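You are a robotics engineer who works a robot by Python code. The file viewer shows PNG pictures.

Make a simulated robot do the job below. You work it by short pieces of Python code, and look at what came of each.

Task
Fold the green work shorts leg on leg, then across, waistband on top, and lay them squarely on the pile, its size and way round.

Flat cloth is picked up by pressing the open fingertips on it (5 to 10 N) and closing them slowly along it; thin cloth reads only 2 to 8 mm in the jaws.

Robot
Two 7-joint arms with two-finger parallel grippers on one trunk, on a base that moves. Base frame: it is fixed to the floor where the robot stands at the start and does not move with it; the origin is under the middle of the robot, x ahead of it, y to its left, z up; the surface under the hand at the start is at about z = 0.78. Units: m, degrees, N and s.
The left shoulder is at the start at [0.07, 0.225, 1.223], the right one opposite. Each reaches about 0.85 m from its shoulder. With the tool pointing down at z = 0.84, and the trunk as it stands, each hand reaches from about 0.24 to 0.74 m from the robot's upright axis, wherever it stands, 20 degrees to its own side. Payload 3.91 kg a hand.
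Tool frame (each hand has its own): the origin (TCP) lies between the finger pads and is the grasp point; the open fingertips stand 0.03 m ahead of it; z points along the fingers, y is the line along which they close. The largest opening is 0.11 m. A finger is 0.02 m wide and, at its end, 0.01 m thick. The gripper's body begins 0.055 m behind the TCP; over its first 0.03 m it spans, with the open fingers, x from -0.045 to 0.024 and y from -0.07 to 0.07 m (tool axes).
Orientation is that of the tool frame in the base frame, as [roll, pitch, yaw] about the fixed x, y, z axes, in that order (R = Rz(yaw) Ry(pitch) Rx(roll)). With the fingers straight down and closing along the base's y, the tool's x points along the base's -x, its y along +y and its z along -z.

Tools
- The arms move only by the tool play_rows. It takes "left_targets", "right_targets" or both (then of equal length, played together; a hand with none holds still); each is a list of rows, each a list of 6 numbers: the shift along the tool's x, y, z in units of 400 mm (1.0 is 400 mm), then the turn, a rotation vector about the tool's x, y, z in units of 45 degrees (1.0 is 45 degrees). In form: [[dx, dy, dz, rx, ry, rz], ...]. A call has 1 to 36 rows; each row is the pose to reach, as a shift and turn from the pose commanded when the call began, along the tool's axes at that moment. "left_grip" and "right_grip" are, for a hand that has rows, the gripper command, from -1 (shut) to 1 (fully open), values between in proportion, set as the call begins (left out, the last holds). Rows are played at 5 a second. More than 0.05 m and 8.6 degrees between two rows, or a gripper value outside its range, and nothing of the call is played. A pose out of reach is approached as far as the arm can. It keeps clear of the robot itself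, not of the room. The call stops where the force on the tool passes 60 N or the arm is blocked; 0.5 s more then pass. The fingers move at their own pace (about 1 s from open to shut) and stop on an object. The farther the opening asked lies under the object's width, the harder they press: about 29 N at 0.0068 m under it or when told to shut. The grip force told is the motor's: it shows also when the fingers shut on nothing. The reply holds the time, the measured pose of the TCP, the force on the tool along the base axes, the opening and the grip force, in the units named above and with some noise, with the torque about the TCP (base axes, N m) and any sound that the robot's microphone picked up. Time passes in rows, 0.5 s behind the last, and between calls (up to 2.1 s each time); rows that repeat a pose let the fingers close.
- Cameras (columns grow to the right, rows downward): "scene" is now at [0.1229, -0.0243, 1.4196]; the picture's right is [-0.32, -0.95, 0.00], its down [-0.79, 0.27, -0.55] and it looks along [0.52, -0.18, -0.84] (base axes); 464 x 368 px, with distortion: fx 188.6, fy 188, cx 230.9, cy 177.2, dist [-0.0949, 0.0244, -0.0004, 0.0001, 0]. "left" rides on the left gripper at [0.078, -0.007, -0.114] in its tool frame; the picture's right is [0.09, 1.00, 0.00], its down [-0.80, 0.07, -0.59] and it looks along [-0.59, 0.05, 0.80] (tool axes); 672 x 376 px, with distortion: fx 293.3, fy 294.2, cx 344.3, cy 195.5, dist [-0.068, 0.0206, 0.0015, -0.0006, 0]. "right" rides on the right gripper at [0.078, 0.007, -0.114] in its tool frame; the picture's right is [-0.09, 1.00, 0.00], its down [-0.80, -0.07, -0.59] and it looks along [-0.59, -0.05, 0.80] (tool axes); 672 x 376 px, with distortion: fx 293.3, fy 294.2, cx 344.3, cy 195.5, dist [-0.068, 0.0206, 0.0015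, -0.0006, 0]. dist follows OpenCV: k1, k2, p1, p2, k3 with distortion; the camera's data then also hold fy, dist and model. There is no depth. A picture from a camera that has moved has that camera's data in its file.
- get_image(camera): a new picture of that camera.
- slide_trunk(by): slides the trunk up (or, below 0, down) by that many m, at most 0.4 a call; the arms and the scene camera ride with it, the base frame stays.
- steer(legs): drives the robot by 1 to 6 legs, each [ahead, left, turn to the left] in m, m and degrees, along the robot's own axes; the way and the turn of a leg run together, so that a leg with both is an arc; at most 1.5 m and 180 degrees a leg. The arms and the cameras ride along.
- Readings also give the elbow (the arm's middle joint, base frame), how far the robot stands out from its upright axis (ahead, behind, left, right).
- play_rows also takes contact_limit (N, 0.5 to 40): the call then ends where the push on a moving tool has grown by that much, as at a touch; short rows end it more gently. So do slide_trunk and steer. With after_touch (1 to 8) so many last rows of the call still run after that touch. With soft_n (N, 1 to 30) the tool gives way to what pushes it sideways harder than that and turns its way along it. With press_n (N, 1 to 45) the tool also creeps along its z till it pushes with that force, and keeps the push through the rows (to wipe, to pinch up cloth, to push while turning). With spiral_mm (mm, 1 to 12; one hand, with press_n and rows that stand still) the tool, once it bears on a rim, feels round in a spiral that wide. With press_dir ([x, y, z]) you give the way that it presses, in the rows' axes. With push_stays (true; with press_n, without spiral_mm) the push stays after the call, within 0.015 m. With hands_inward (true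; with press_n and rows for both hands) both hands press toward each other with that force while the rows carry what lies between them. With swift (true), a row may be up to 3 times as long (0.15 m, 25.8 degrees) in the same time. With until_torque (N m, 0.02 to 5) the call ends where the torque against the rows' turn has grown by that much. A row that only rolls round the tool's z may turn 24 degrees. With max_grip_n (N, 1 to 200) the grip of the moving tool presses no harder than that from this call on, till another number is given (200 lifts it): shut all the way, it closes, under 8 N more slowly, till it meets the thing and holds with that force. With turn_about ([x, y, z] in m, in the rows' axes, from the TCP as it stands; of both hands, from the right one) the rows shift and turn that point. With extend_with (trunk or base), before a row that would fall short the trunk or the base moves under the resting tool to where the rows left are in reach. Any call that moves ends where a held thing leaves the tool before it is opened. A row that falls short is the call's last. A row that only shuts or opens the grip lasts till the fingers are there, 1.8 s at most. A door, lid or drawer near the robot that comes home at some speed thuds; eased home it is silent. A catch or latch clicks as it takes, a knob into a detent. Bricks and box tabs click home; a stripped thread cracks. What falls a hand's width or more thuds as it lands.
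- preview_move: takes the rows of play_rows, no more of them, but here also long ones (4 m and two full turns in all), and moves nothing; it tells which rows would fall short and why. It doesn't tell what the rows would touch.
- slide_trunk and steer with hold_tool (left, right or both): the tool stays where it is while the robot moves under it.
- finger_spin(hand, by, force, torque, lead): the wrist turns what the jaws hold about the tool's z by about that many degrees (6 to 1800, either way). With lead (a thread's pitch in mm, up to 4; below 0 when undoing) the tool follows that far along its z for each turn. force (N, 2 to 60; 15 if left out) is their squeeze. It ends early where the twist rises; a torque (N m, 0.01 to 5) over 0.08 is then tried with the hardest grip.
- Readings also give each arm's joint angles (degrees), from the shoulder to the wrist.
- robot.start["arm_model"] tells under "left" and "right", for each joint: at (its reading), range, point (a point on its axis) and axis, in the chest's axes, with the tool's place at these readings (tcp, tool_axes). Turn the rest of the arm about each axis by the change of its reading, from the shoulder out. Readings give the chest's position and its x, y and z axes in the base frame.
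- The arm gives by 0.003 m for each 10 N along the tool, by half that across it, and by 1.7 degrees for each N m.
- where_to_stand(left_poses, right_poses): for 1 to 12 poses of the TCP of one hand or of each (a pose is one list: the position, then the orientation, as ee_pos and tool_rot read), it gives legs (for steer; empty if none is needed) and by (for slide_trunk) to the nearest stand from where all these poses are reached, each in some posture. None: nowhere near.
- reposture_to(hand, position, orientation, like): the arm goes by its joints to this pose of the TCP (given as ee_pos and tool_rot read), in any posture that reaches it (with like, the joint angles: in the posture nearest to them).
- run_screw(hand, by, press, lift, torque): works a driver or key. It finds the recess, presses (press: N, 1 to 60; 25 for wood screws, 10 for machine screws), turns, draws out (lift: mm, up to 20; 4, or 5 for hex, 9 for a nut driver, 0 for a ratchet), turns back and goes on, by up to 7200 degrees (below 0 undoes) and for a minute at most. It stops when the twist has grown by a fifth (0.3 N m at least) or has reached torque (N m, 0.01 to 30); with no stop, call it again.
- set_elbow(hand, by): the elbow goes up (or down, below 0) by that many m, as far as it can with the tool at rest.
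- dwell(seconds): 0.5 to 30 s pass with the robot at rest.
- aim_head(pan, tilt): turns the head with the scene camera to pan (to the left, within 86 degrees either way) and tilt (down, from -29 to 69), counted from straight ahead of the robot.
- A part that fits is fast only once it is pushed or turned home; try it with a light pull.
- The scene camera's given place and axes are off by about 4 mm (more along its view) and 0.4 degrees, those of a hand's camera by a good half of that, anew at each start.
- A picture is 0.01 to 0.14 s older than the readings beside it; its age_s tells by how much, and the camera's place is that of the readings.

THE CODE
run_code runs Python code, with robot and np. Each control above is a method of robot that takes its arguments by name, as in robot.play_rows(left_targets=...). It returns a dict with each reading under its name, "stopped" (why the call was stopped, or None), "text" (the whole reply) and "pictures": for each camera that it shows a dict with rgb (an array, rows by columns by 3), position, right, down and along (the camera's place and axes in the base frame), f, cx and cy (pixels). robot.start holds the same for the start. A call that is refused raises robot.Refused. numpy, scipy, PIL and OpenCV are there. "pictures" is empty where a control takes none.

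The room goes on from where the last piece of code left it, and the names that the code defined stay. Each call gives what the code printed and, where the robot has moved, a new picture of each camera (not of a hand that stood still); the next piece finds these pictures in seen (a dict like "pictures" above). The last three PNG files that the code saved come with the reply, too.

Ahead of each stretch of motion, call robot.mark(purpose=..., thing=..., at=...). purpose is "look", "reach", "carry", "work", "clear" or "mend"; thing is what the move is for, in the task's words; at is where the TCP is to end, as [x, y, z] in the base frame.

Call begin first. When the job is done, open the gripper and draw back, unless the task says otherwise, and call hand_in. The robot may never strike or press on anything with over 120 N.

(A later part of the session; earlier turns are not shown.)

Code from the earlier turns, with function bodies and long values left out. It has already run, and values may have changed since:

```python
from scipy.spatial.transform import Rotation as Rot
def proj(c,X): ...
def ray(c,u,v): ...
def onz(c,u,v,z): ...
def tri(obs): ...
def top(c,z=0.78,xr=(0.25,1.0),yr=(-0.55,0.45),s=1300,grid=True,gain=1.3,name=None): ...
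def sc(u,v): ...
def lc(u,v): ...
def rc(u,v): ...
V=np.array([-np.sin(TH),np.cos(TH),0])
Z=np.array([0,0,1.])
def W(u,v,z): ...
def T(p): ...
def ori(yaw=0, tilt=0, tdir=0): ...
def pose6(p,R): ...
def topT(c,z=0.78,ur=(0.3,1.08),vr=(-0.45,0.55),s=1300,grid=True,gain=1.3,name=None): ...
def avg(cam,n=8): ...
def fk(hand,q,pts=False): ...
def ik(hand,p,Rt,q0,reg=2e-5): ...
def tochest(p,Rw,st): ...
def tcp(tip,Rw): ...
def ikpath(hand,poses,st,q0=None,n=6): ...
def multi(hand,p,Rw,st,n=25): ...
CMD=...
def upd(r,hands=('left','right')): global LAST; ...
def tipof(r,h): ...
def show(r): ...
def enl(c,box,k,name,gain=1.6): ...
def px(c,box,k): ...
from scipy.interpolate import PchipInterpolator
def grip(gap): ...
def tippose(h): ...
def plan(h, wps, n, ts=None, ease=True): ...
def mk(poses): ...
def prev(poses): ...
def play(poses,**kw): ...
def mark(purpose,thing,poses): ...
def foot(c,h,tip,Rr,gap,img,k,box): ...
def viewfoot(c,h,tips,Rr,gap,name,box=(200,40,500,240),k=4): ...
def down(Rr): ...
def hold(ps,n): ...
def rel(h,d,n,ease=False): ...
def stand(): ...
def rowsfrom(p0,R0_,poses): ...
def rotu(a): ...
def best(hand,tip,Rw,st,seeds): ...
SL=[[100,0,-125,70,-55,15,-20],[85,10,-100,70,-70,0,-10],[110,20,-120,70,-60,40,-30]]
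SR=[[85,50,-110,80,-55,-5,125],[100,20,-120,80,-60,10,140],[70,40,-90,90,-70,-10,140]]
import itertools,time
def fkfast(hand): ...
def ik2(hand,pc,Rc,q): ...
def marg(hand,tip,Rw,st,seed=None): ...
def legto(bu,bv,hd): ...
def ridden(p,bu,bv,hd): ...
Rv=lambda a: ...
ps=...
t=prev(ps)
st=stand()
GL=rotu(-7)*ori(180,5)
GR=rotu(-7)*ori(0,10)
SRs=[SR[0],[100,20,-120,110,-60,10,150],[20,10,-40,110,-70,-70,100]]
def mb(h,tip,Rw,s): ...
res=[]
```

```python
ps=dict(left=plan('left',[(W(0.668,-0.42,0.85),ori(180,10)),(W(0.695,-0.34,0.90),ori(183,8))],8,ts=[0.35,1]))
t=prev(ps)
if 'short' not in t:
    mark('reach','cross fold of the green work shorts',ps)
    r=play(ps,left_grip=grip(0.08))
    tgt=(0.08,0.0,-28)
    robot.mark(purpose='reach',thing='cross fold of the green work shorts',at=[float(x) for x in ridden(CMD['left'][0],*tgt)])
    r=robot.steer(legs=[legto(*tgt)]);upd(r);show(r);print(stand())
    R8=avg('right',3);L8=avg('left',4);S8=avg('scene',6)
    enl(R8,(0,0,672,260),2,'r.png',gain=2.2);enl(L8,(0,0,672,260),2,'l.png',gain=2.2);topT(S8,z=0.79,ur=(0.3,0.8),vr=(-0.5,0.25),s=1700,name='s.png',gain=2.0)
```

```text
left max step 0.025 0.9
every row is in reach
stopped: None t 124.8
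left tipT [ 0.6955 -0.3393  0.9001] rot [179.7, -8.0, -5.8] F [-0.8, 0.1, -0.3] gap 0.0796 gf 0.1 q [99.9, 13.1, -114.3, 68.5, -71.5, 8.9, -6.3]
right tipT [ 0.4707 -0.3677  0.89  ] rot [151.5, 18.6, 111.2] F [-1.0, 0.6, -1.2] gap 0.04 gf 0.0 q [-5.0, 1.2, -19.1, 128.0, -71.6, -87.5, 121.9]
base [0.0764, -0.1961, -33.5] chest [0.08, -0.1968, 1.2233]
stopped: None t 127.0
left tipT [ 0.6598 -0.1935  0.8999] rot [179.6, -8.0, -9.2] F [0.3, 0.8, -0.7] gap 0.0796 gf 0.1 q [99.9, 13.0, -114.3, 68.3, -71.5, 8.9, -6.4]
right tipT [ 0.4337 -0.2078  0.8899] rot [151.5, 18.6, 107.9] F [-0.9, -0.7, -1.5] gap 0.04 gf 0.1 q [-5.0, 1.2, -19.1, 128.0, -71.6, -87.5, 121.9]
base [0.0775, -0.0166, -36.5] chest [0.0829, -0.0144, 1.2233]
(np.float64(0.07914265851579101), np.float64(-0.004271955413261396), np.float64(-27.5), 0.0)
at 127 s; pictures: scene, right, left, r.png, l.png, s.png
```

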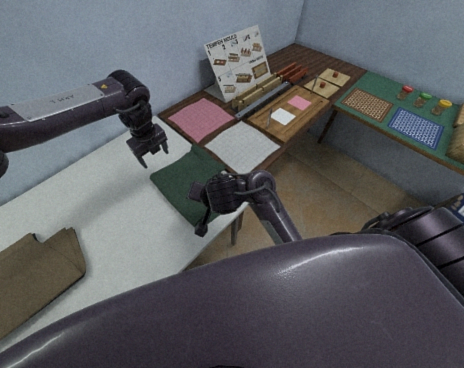

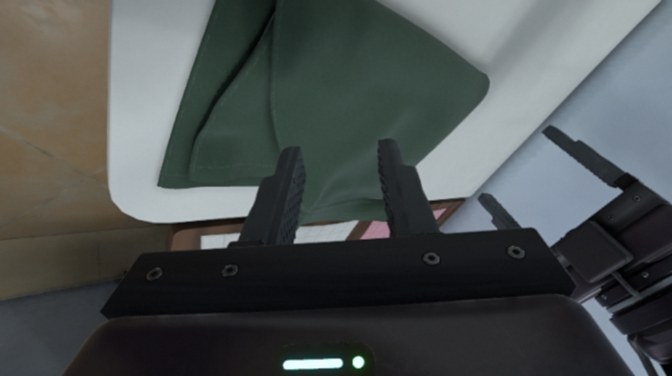

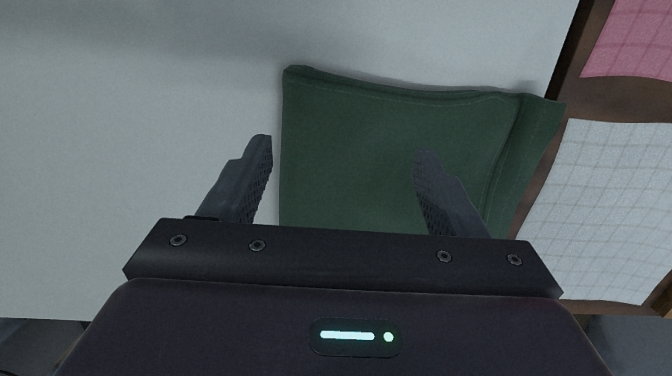

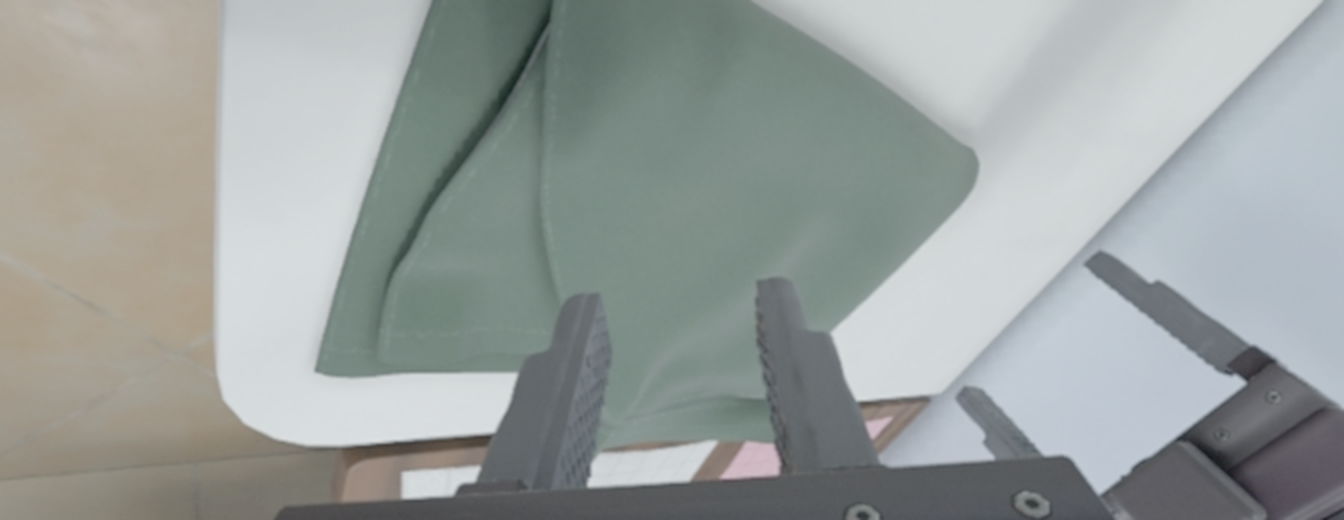

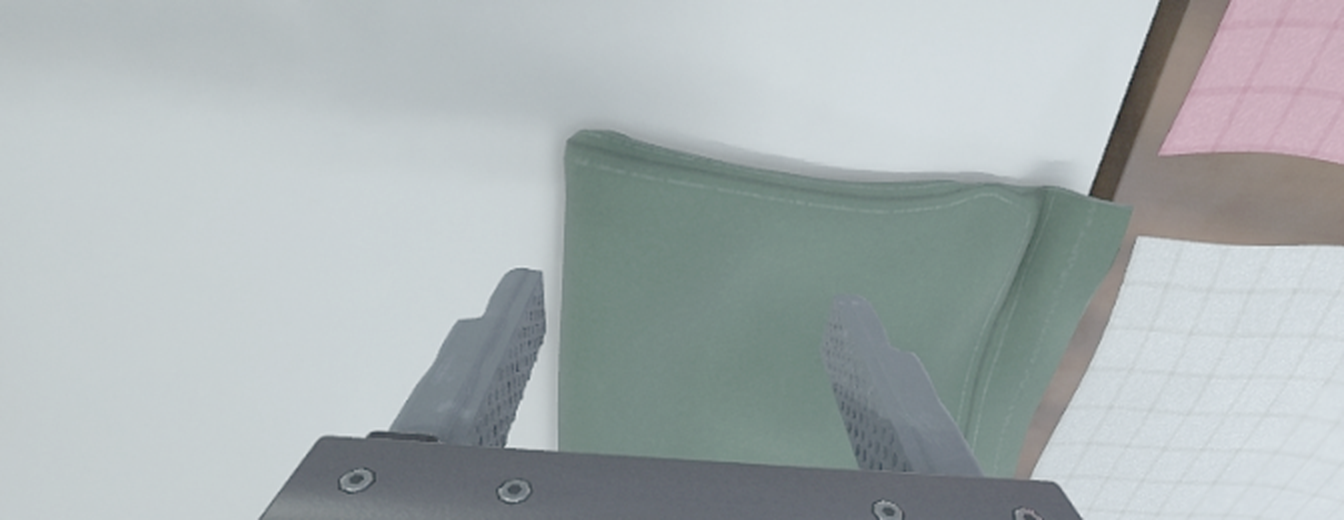

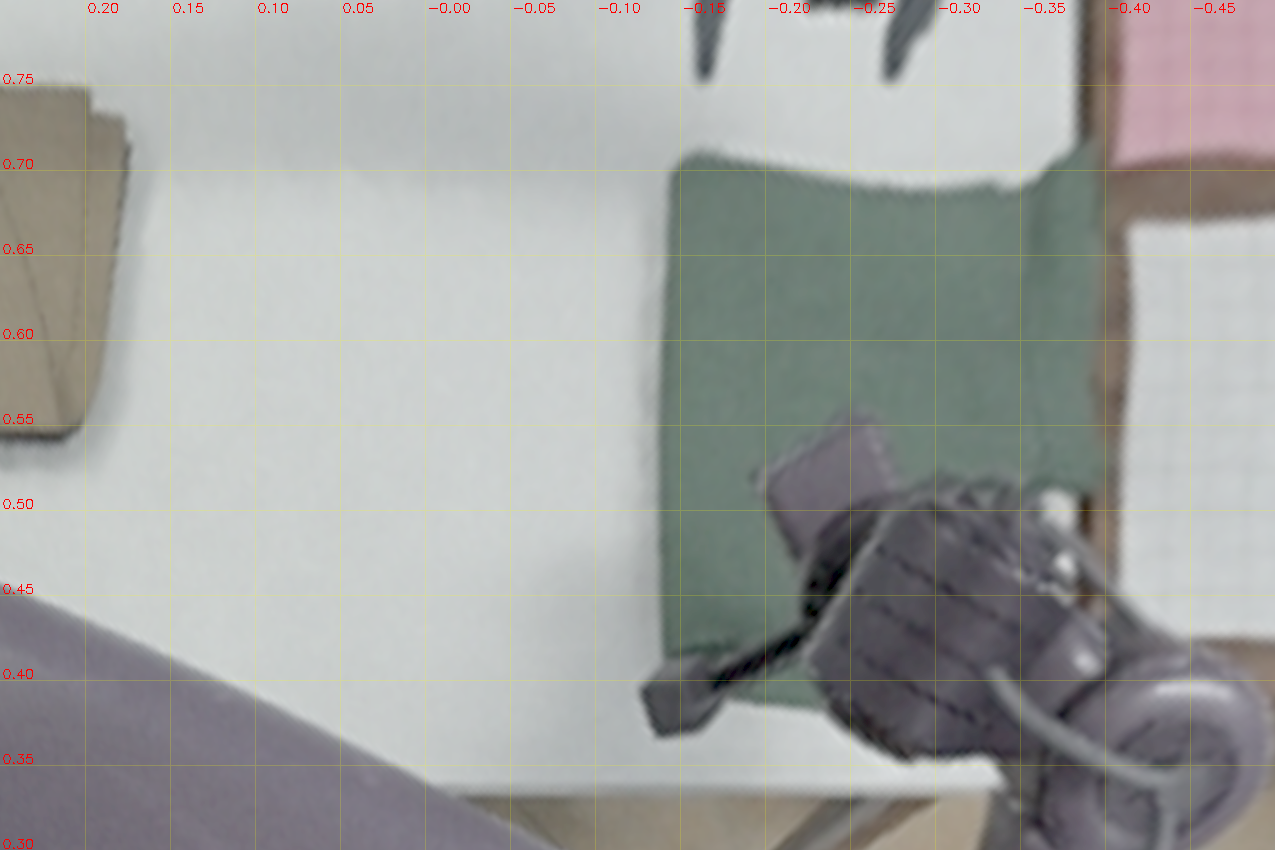

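```python
Rr=ori(0,12);p=tcp(W(0.445,-0.175,0.895),Rr)
print(marg('right',W(0.445,-0.175,0.895),Rr,stand(),[95,15,-107,105,-73,-15,150]))
robot.mark(purpose='reach',thing='cross fold of the green work shorts',at=[float(x) for x in p])
try:
    r=robot.reposture_to(hand='right',position=[float(x) for x in p],orientation=pose6(p,Rr)[3:],like=[97,18,-105,108,-75,-14,150]);upd(r);show(r)
    R9=avg('right',3);S9=avg('scene',4)
    enl(R9,(0,0,672,260),2,'r.png',gain=2.2)
    topT(R9,z=0.795,ur=(0.33,0.75),vr=(-0.43,-0.05),s=2400,name='s.png',gain=2.2)
    topT(L8,z=0.795,ur=(0.33,0.75),vr=(-0.43,-0.05),s=2400,name='l.png',gain=2.2)
except robot.Refused as e: print('refused',e)
```

```text
(np.float64(13.226475906346394), array([  97.11090117,   15.78924424, -104.8628489 ,  111.20447064,
        -70.77352409,   -9.07365353,  156.97255889]))
stopped: None t 130.8
left tipT [ 0.6596 -0.1939  0.8998] rot [179.6, -8.0, -9.2] F [0.6, 0.6, -0.9] gap 0.0796 gf 0.0 q [99.8, 13.2, -113.9, 68.6, -71.7, 8.5, -6.3]
right tipT [ 0.4455 -0.1746  0.8949] rot [179.9, 11.9, 171.2] F [0.4, 1.3, -1.0] gap 0.04 gf 0.1 q [94.5, 16.9, -101.7, 111.8, -73.9, -11.0, 156.1]
base [0.0775, -0.0166, -36.5] chest [0.0838, -0.0153, 1.2232]
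at 131 s; pictures: scene, right, r.png, s.png, l.png
```

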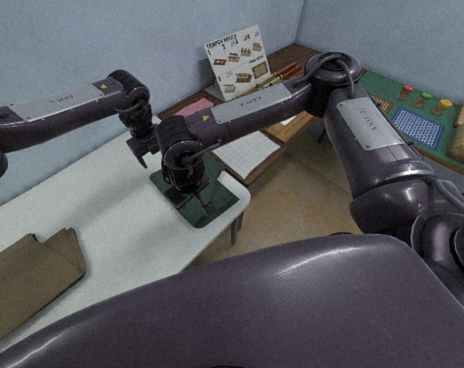

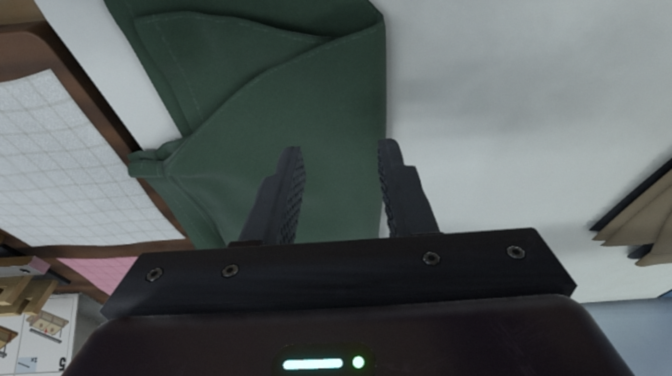

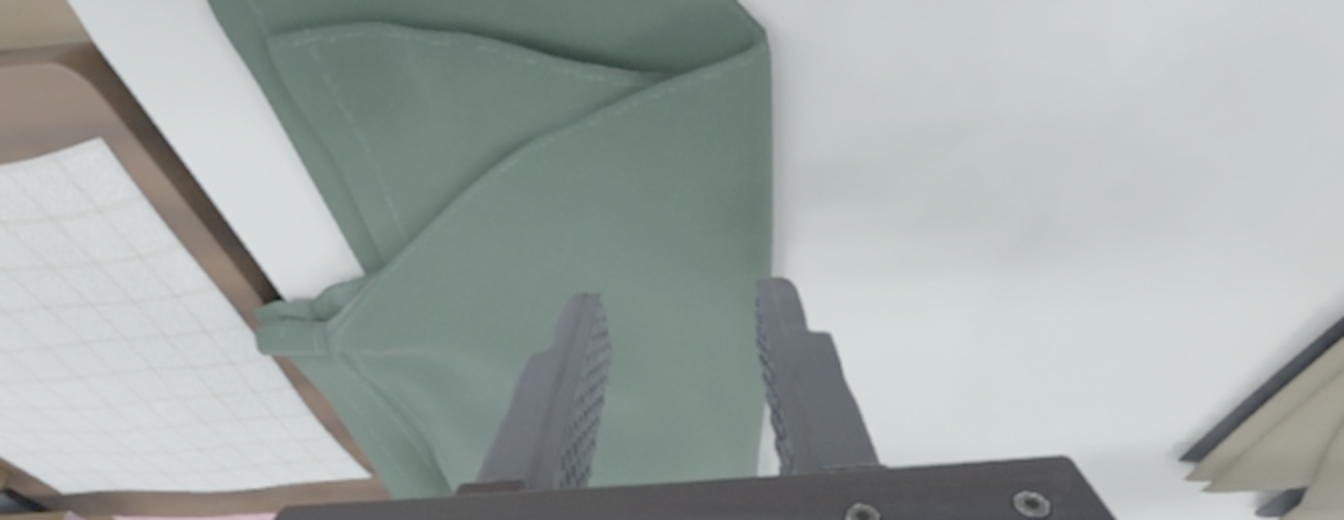

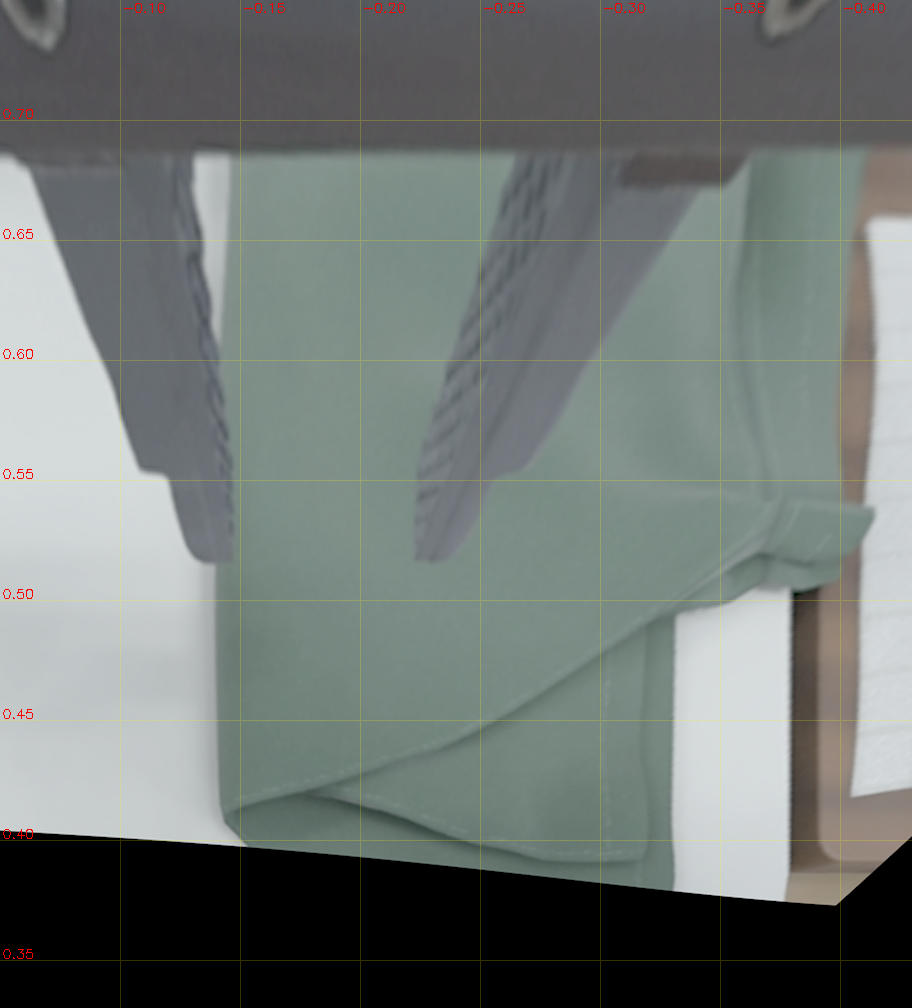

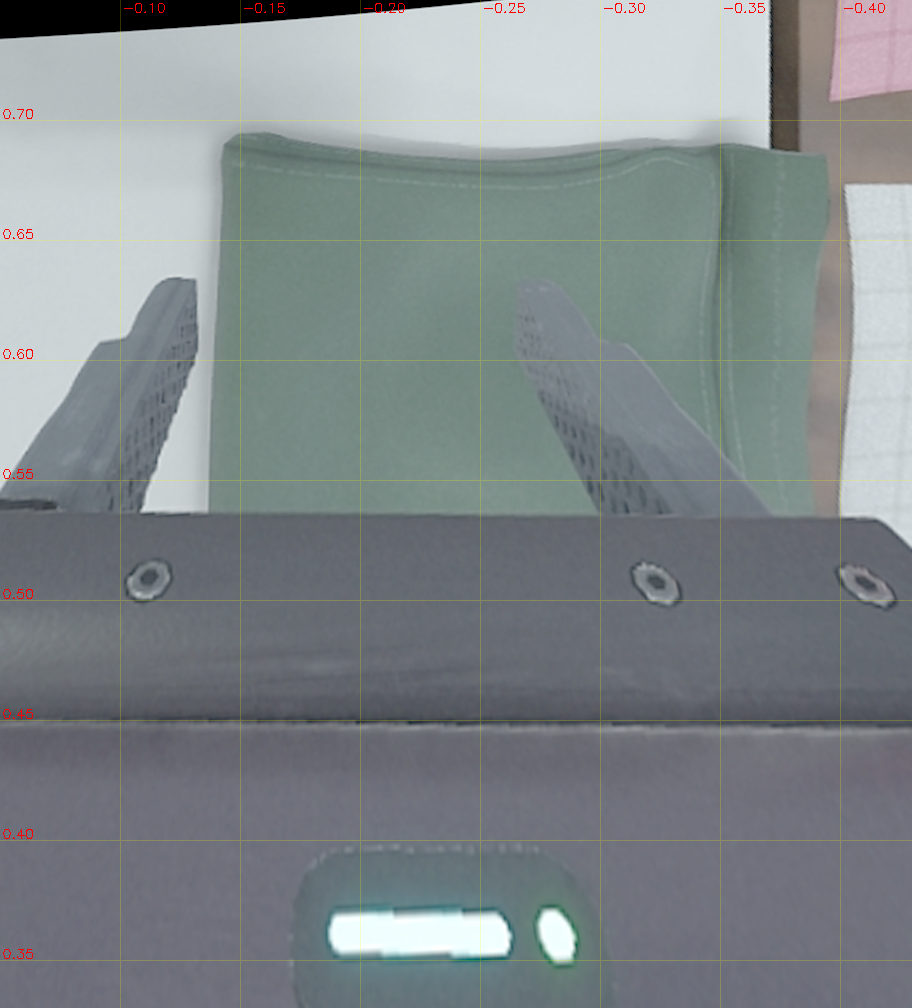

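```python
GL=rotu(-6.5)*ori(180,5);GR=rotu(-6.5)*ori(0,8)
ps=dict(left=plan('left',[(W(0.655,-0.163,0.845),GL),(W(0.654,-0.165,0.80),GL)],9,ts=[0.6,1]),
        right=plan('right',[(W(0.46,-0.16,0.845),GR),(W(0.461,-0.162,0.80),GR)],9,ts=[0.6,1]))
t=prev(ps)
if 'short' not in t:
    mark('reach','cross fold of the green work shorts',ps)
    r=play(ps,left_grip=grip(0.068),right_grip=grip(0.068))
    R9=avg('right',2);L9=avg('left',2);enl(L9,(170,20,520,250),3,'l.png',gain=2.2);enl(R9,(170,20,520,250),3,'r.png',gain=2.2)
```

```text
left max step 0.015 1.6
right max step 0.014 1.8
every row is in reach
stopped: None t 133.1
left tipT [ 0.6544 -0.164   0.7995] rot [173.5, -5.1, -8.5] F [1.4, 1.4, -0.1] gap 0.0676 gf 0.0 q [89.1, 21.9, -115.5, 72.8, -57.7, 2.3, -9.0]
right tipT [ 0.4612 -0.1614  0.8003] rot [-173.3, 7.9, 171.5] F [0.1, 1.2, 1.6] gap 0.068 gf 0.0 q [87.6, 2.2, -112.7, 94.2, -70.0, -14.3, 154.3]
base [0.0775, -0.0166, -36.5] chest [0.0842, -0.0148, 1.2243]
at 133 s; pictures: scene, right, left, l.png, r.png
```

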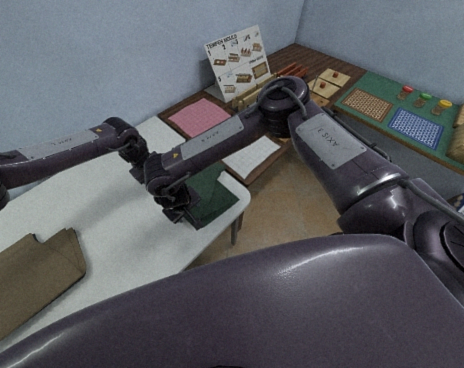

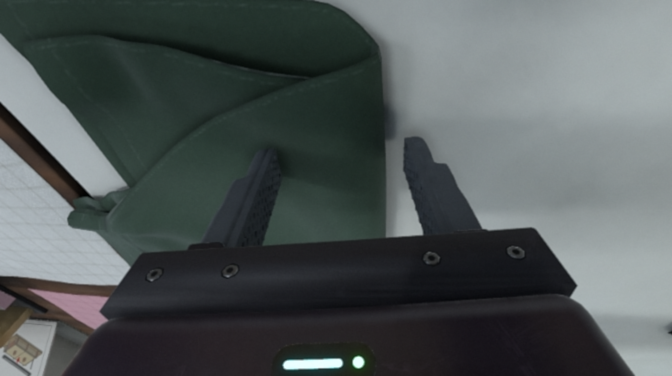

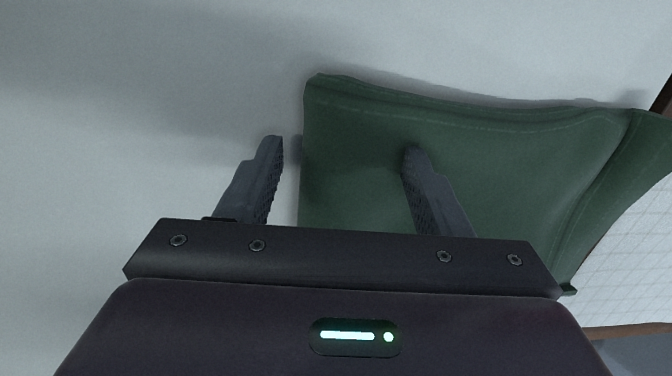

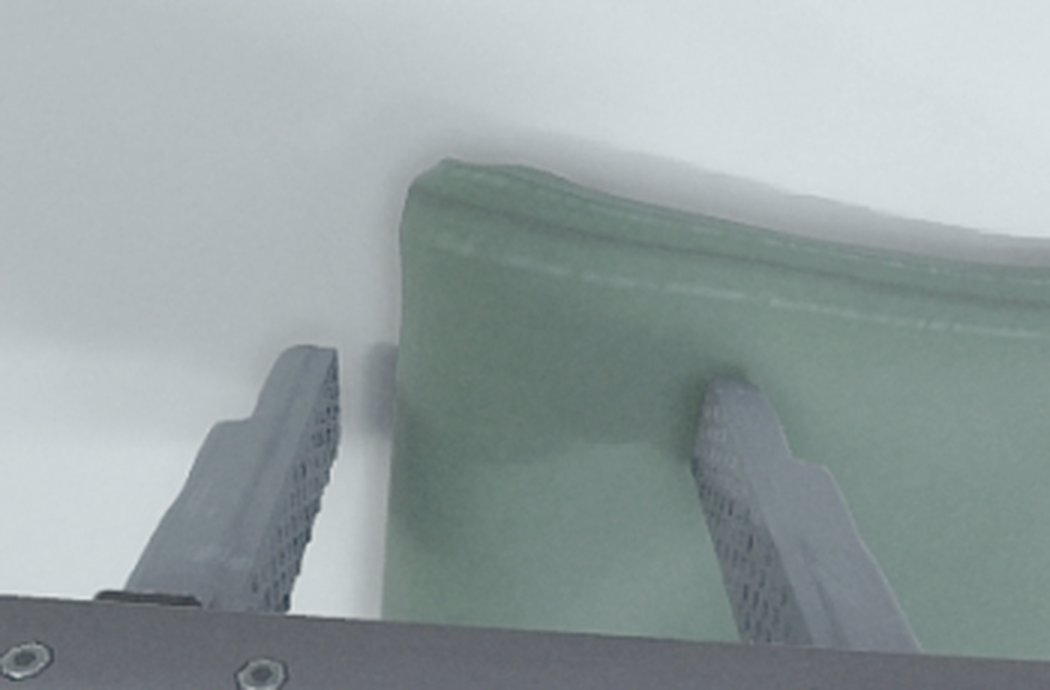

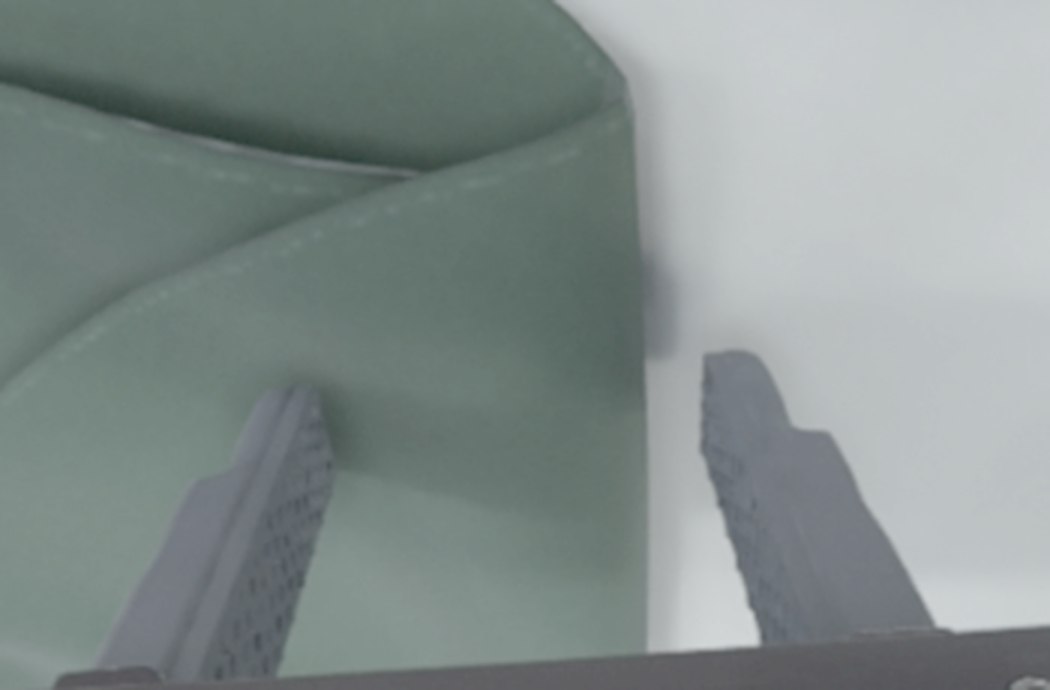

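```python
ps=dict(left=hold(rel('left',-0.007*Z,2),6),right=hold(rel('right',-0.007*Z,2),6))
r=play(ps,press_n=8);print(T(r['left_ft_torque']),T(r['right_ft_torque']))
def closing(h,n):
    p,Rr=tippose(h);return hold(plan(h,[(p-0.024*V,rotu(-6)*Rr)],n,ease=False),1)
ps=dict(left=closing('left',16),right=closing('right',16))
t=prev(ps)
if 'short' not in t and min(r['left_force'][2],r['right_force'][2])>4:
    mark('work','pinch the cross fold of the green work shorts',ps)
    r=play(ps,press_n=7,left_grip=-1,right_grip=-1,max_grip_n=7.5)
R9=avg('right',2);L9=avg('left',2);enl(L9,(170,20,520,250),3,'l.png',gain=2.2);enl(R9,(170,20,520,250),3,'r.png',gain=2.2)
```

```text
stopped: None t 134.8
left tipT [ 0.6548 -0.1652  0.7855] rot [173.5, -5.2, -8.5] F [-0.5, 3.0, 7.3] gap 0.0676 gf 0.3 q [87.3, 20.7, -115.9, 70.3, -56.3, 2.2, -9.9]
right tipT [ 0.4619 -0.1618  0.7861] rot [-173.5, 8.0, 171.5] F [-0.2, -0.3, 7.3] gap 0.0676 gf 0.1 q [85.9, 2.0, -113.9, 92.3, -68.2, -15.3, 152.7]
base [0.0775, -0.0166, -36.5] chest [0.0826, -0.0137, 1.2244]
[0.00518385 0.03119499 0.01      ] [0.21572709 0.04429247 0.17      ]
left max step 0.001 0.4
right max step 0.001 0.4
every row is in reach
stopped: None t 139.7
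left tipT [ 0.6545 -0.1894  0.7861] rot [167.1, -4.7, -7.9] F [-0.7, 3.1, 7.3] gap 0.026 gf 5.2 q [85.7, 22.4, -113.7, 71.1, -51.0, 1.8, -10.7]
right tipT [ 0.4626 -0.1855  0.7875] rot [-167.0, 8.0, 172.7] F [3.3, 1.8, 5.2] gap 0.0296 gf 5.0 q [86.7, 0.0, -115.4, 91.1, -72.6, -17.0, 154.0]
base [0.0775, -0.0166, -36.5] chest [0.0833, -0.0135, 1.2242]
at 140 s; pictures: scene, right, left, l.png, r.png
```

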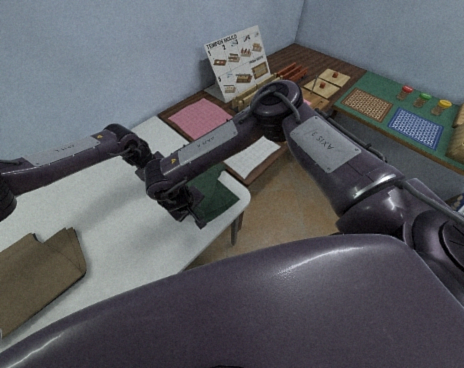

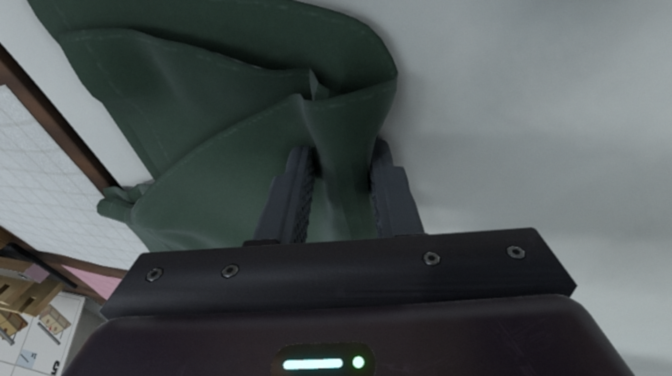

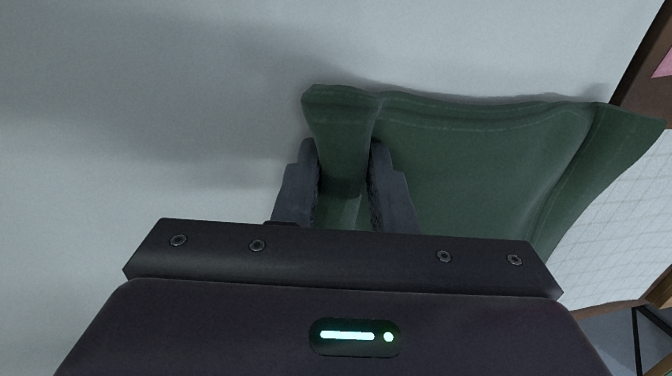

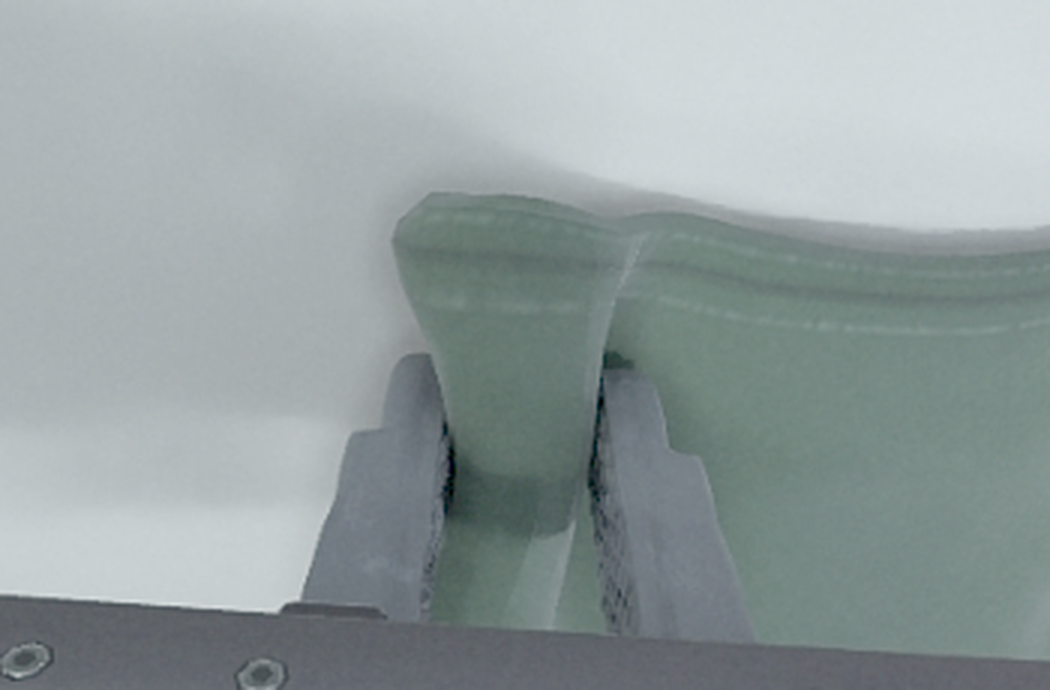

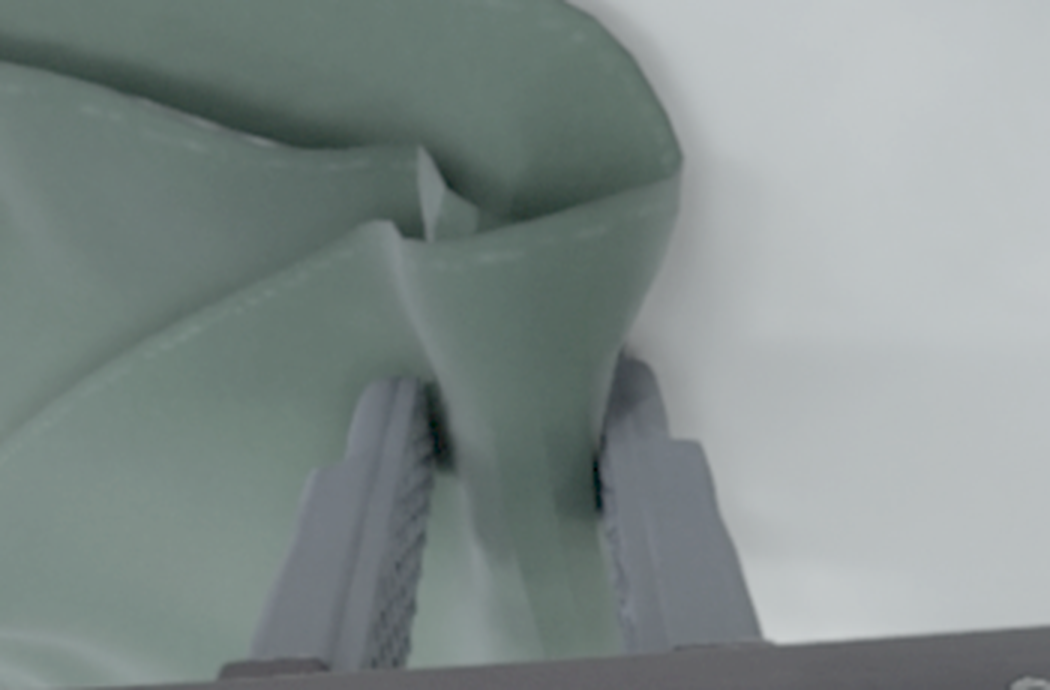

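```python
ps=dict(left=hold(rel('left',-0.004*V,2),2),right=hold(rel('right',-0.005*V,2),2))
r=play(ps,press_n=7,left_grip=-1,right_grip=-1,max_grip_n=200)
R9=avg('right',2);L9=avg('left',2);enl(L9,(170,20,520,250),3,'l.png',gain=2.2);enl(R9,(170,20,520,250),3,'r.png',gain=2.2)
```

```text
stopped: None t 141.9
left tipT [ 0.6547 -0.1952  0.7907] rot [166.8, -4.7, -8.0] F [-1.9, 1.2, 11.8] gap 0.0152 gf 24.7 q [85.8, 21.8, -113.3, 70.2, -51.3, 2.3, -10.8]
right tipT [ 0.4629 -0.1905  0.7903] rot [-167.0, 8.3, 172.8] F [3.1, 1.4, 9.9] gap 0.0132 gf 28.9 q [87.0, 0.9, -115.3, 91.6, -72.5, -17.2, 153.5]
base [0.0775, -0.0166, -36.5] chest [0.0819, -0.0131, 1.2243]
at 142 s; pictures: scene, right, left, l.png, r.png
```

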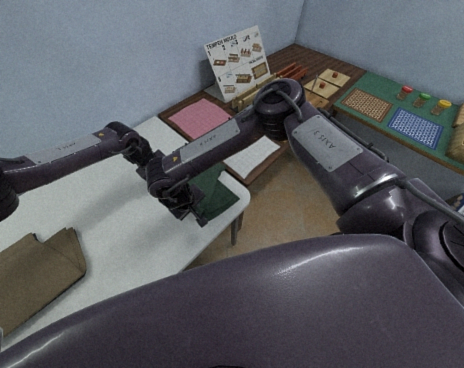

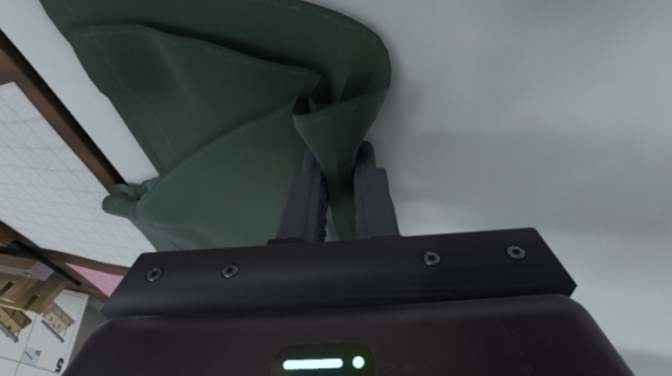

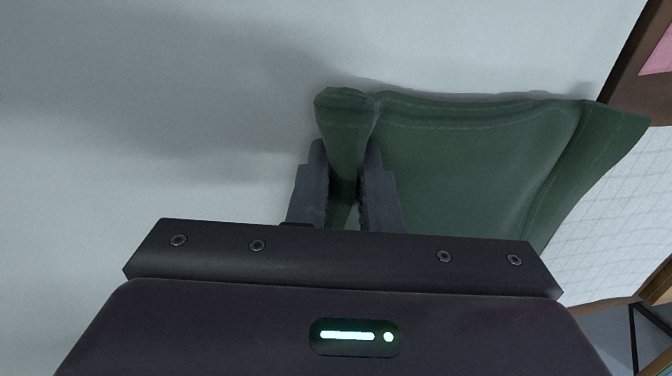

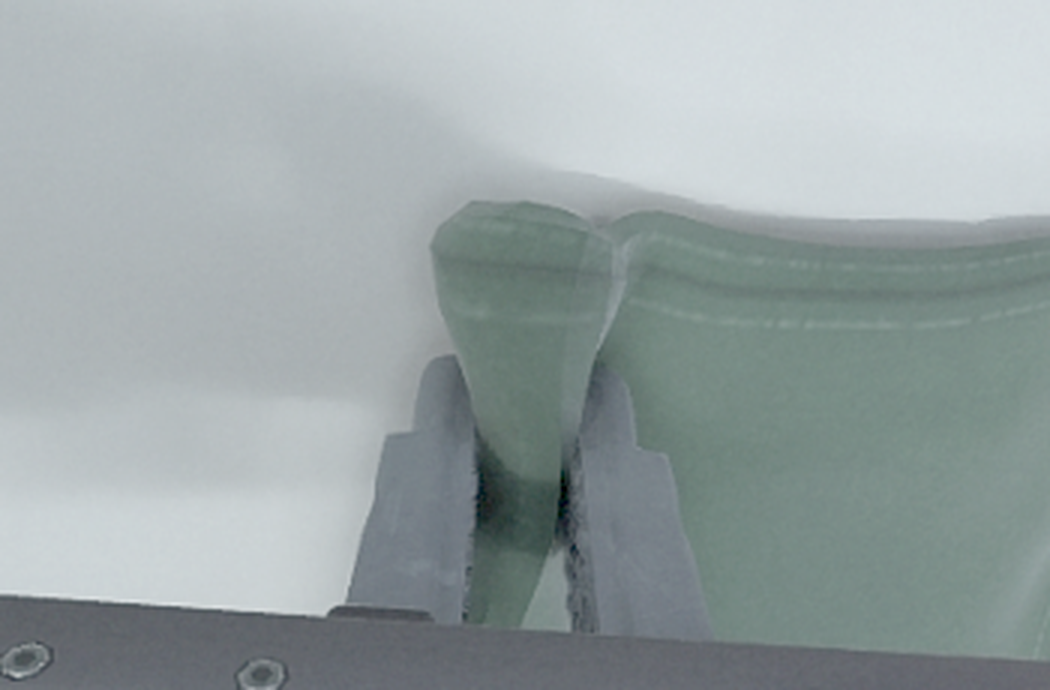

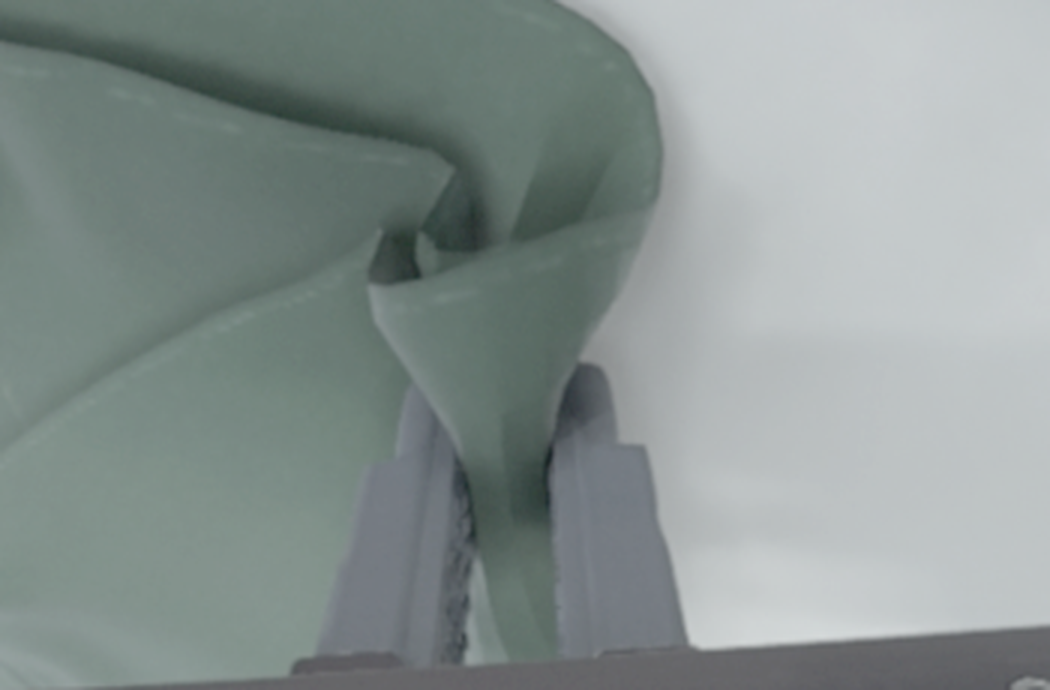

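```python
pL,RLg=tippose('left');pR,RRg=tippose('right');M0=(pL+pR)/2;offL=(pL-M0)*0.992;offR=(pR-M0)*0.992
def two(wps,n,ts):
    # wps: (midpoint in table coords, turn about z from the grasp, extra tilt); first entry is the present state
    A=np.array([np.r_[w[0],w[1],w[2]] for w in wps],float);s=np.arange(1,n+1)/n;s=0.4*s+0.6*(0.5-0.5*np.cos(np.pi*s))
    Q=PchipInterpolator(np.r_[0,ts],A)(s);o=dict(left=[],right=[])
    for q in Q:
        Rz=Rot.from_euler('z',q[3],degrees=True)
        for h,off,Rg in(('left',offL,RLg),('right',offR,RRg)):
            Rr=Rz*rotu(-q[4])*Rg;o[h].append((tcp(W(*q[:3])+Rz.apply(off),Rr),Rr))
    return o
print(T(M0))
ps=two([(T(M0),0,0),((0.559,-0.205,0.87),0,0),((0.565,-0.25,0.99),6,0),((0.58,-0.27,1.05),52.5,2)],28,[0.25,0.55,1])
t=prev(ps)
if 'short' not in t:
    mark('carry','folded green work shorts',ps)
    r=play(ps)
    R9=avg('right',2);L9=avg('left',2);S9=avg('scene',5)
    enl(L9,(0,0,672,260),2,'l.png',gain=2.2);enl(R9,(0,0,672,260),2,'r.png',gain=2.2);enl(S9,(100,60,320,240),5,'s.png',gain=2.0)
```

```text
[ 0.55883095 -0.19287474  0.79048296]
left max step 0.023 4.5
right max step 0.024 4.5
every row is in reach
stopped: None t 148.1
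left tipT [ 0.6387 -0.1976  1.045 ] rot [165.2, -5.3, 44.8] F [-2.4, -1.2, -1.1] gap 0.0128 gf 18.1 q [122.2, 16.5, -116.7, 85.8, -72.0, 16.2, 58.3]
right tipT [ 0.5204 -0.3475  1.044 ] rot [-165.3, 8.2, -134.7] F [-0.2, 1.3, -0.9] gap 0.0104 gf 21.4 q [127.7, 29.3, -120.3, 101.4, -61.9, 16.6, 81.3]
base [0.0775, -0.0166, -36.5] chest [0.0835, -0.0158, 1.2229]
at 149 s; pictures: scene, right, left, l.png, r.png, s.png
```

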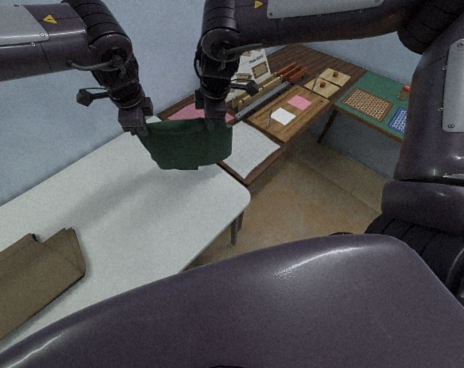

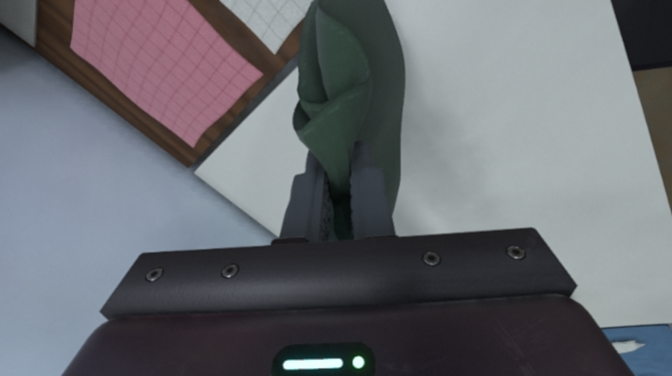

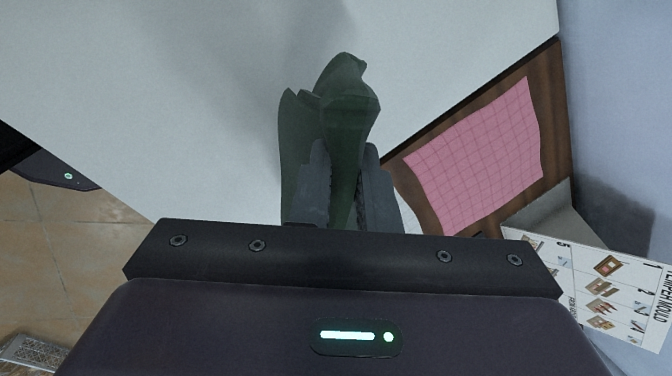

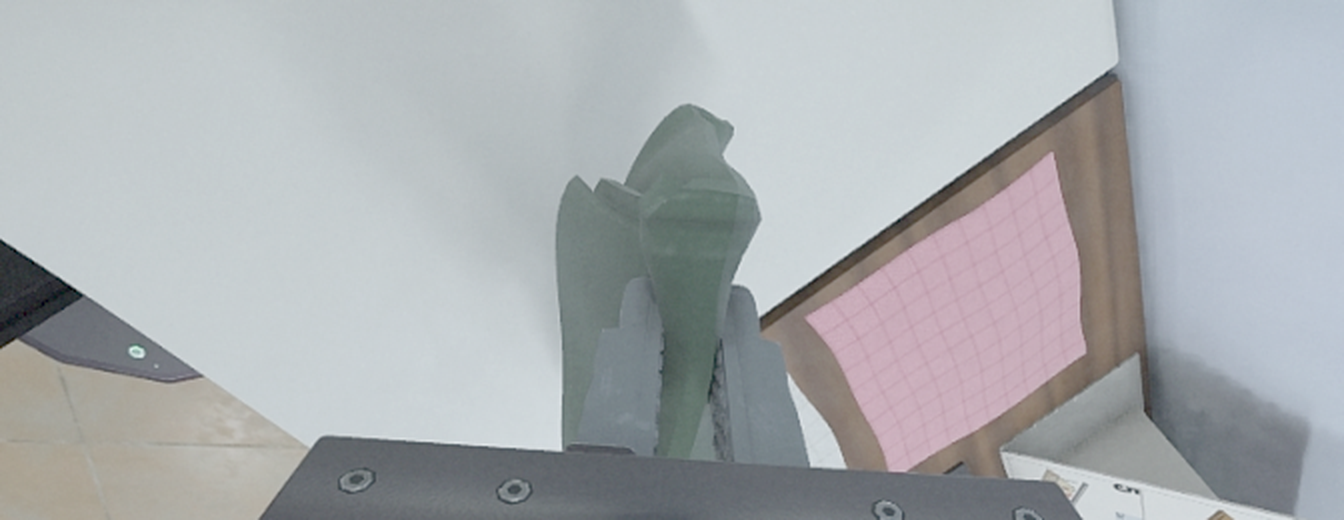

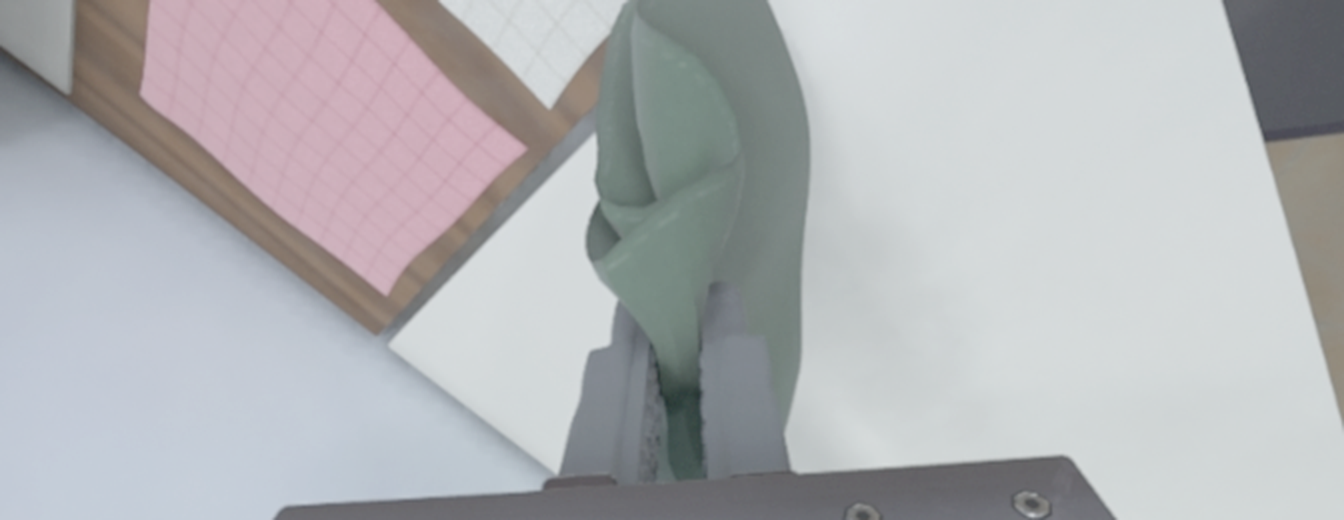

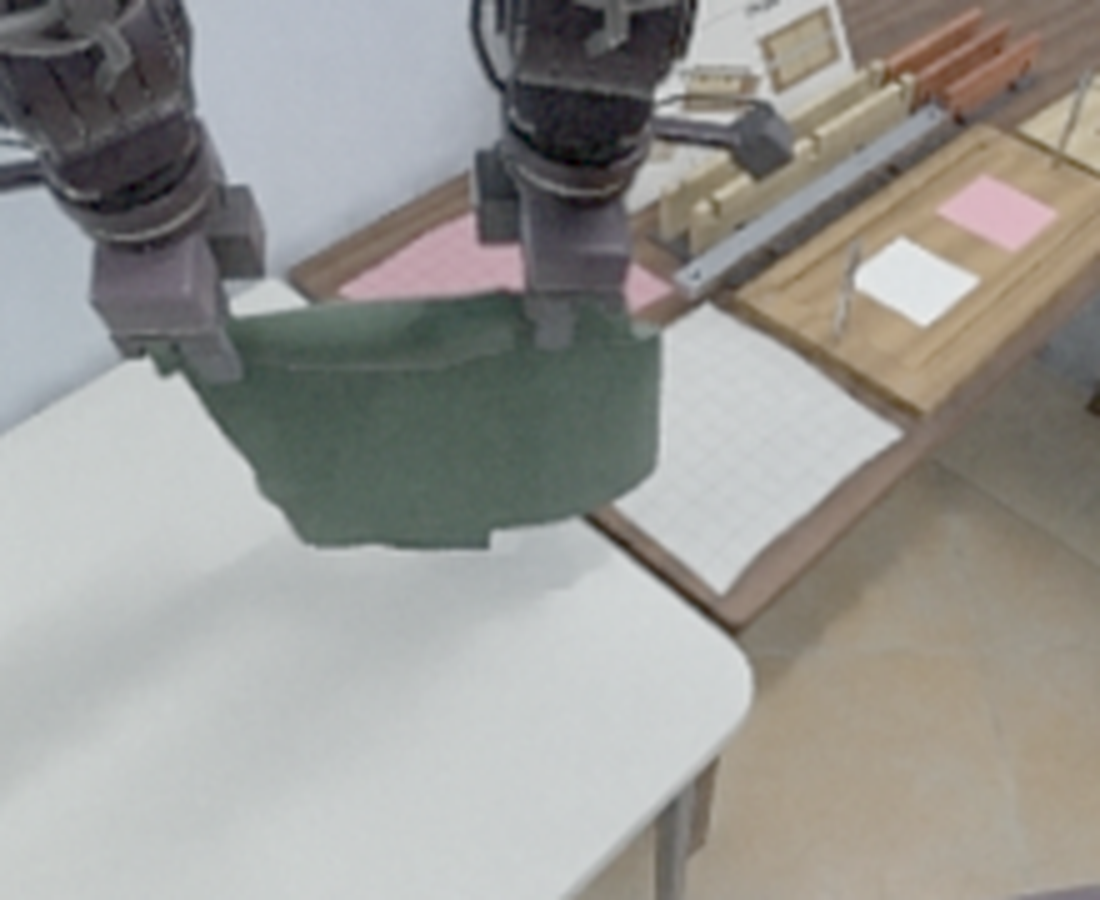

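```python
a,b_=tippose('left')[0],tippose('right')[0];nrm=np.cross(a-b_,Z);nrm/=np.linalg.norm(nrm)
zs=[]
for (x,y) in [(310,545),(400,547),(488,548),(495,528),(655,468),(262,490)]:
    d=ray(S9,100+(x+.5)/5-.5,60+(y+.5)/5-.5);s=((a-S9['position'])@nrm)/(d@nrm);X=S9['position']+s*d;zs.append(X[2]);print(T(X).round(3),round((X-a)@(a-b_)/np.linalg.norm(a-b_),3))
if min(zs)>0.812:
    tgt=(0.16,0.26,10)
    robot.mark(purpose='carry',thing='folded green work shorts',at=[float(x) for x in ridden(CMD['left'][0],*tgt)])
    r=robot.steer(legs=[legto(*tgt)]);upd(r);show(r);print(stand())
    R9=avg('right',2);L9=avg('left',2);S10=avg('scene',5)
    enl(S10,(60,60,300,260),5,'s.png',gain=2.0)
```

```text
[ 0.642 -0.193  0.86 ] 0.005
[ 0.603 -0.243  0.844] -0.059
[ 0.563 -0.294  0.83 ] -0.124
[ 0.557 -0.301  0.854] -0.132
[ 0.482 -0.396  0.903] -0.253
[ 0.65  -0.183  0.927] 0.018
stopped: None t 152.3
left tipT [0.7247 0.4411 1.0445] rot [165.0, -5.5, 82.0] F [-1.7, -1.1, -2.3] gap 0.0116 gf 29.0 q [122.1, 16.4, -116.6, 85.9, -72.0, 15.9, 58.4]
right tipT [0.7216 0.251  1.0437] rot [-165.3, 8.1, -97.4] F [-0.7, 1.4, -0.3] gap 0.01 gf 20.1 q [127.6, 29.2, -120.2, 101.3, -61.9, 16.6, 81.5]
base [0.199, 0.2325, 0.7] chest [0.205, 0.2313, 1.2229]
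(np.float64(0.16017896665657874), np.float64(0.2607679977313755), np.float64(9.7), 0.0)
at 154 s; pictures: scene, right, left, s.png
```

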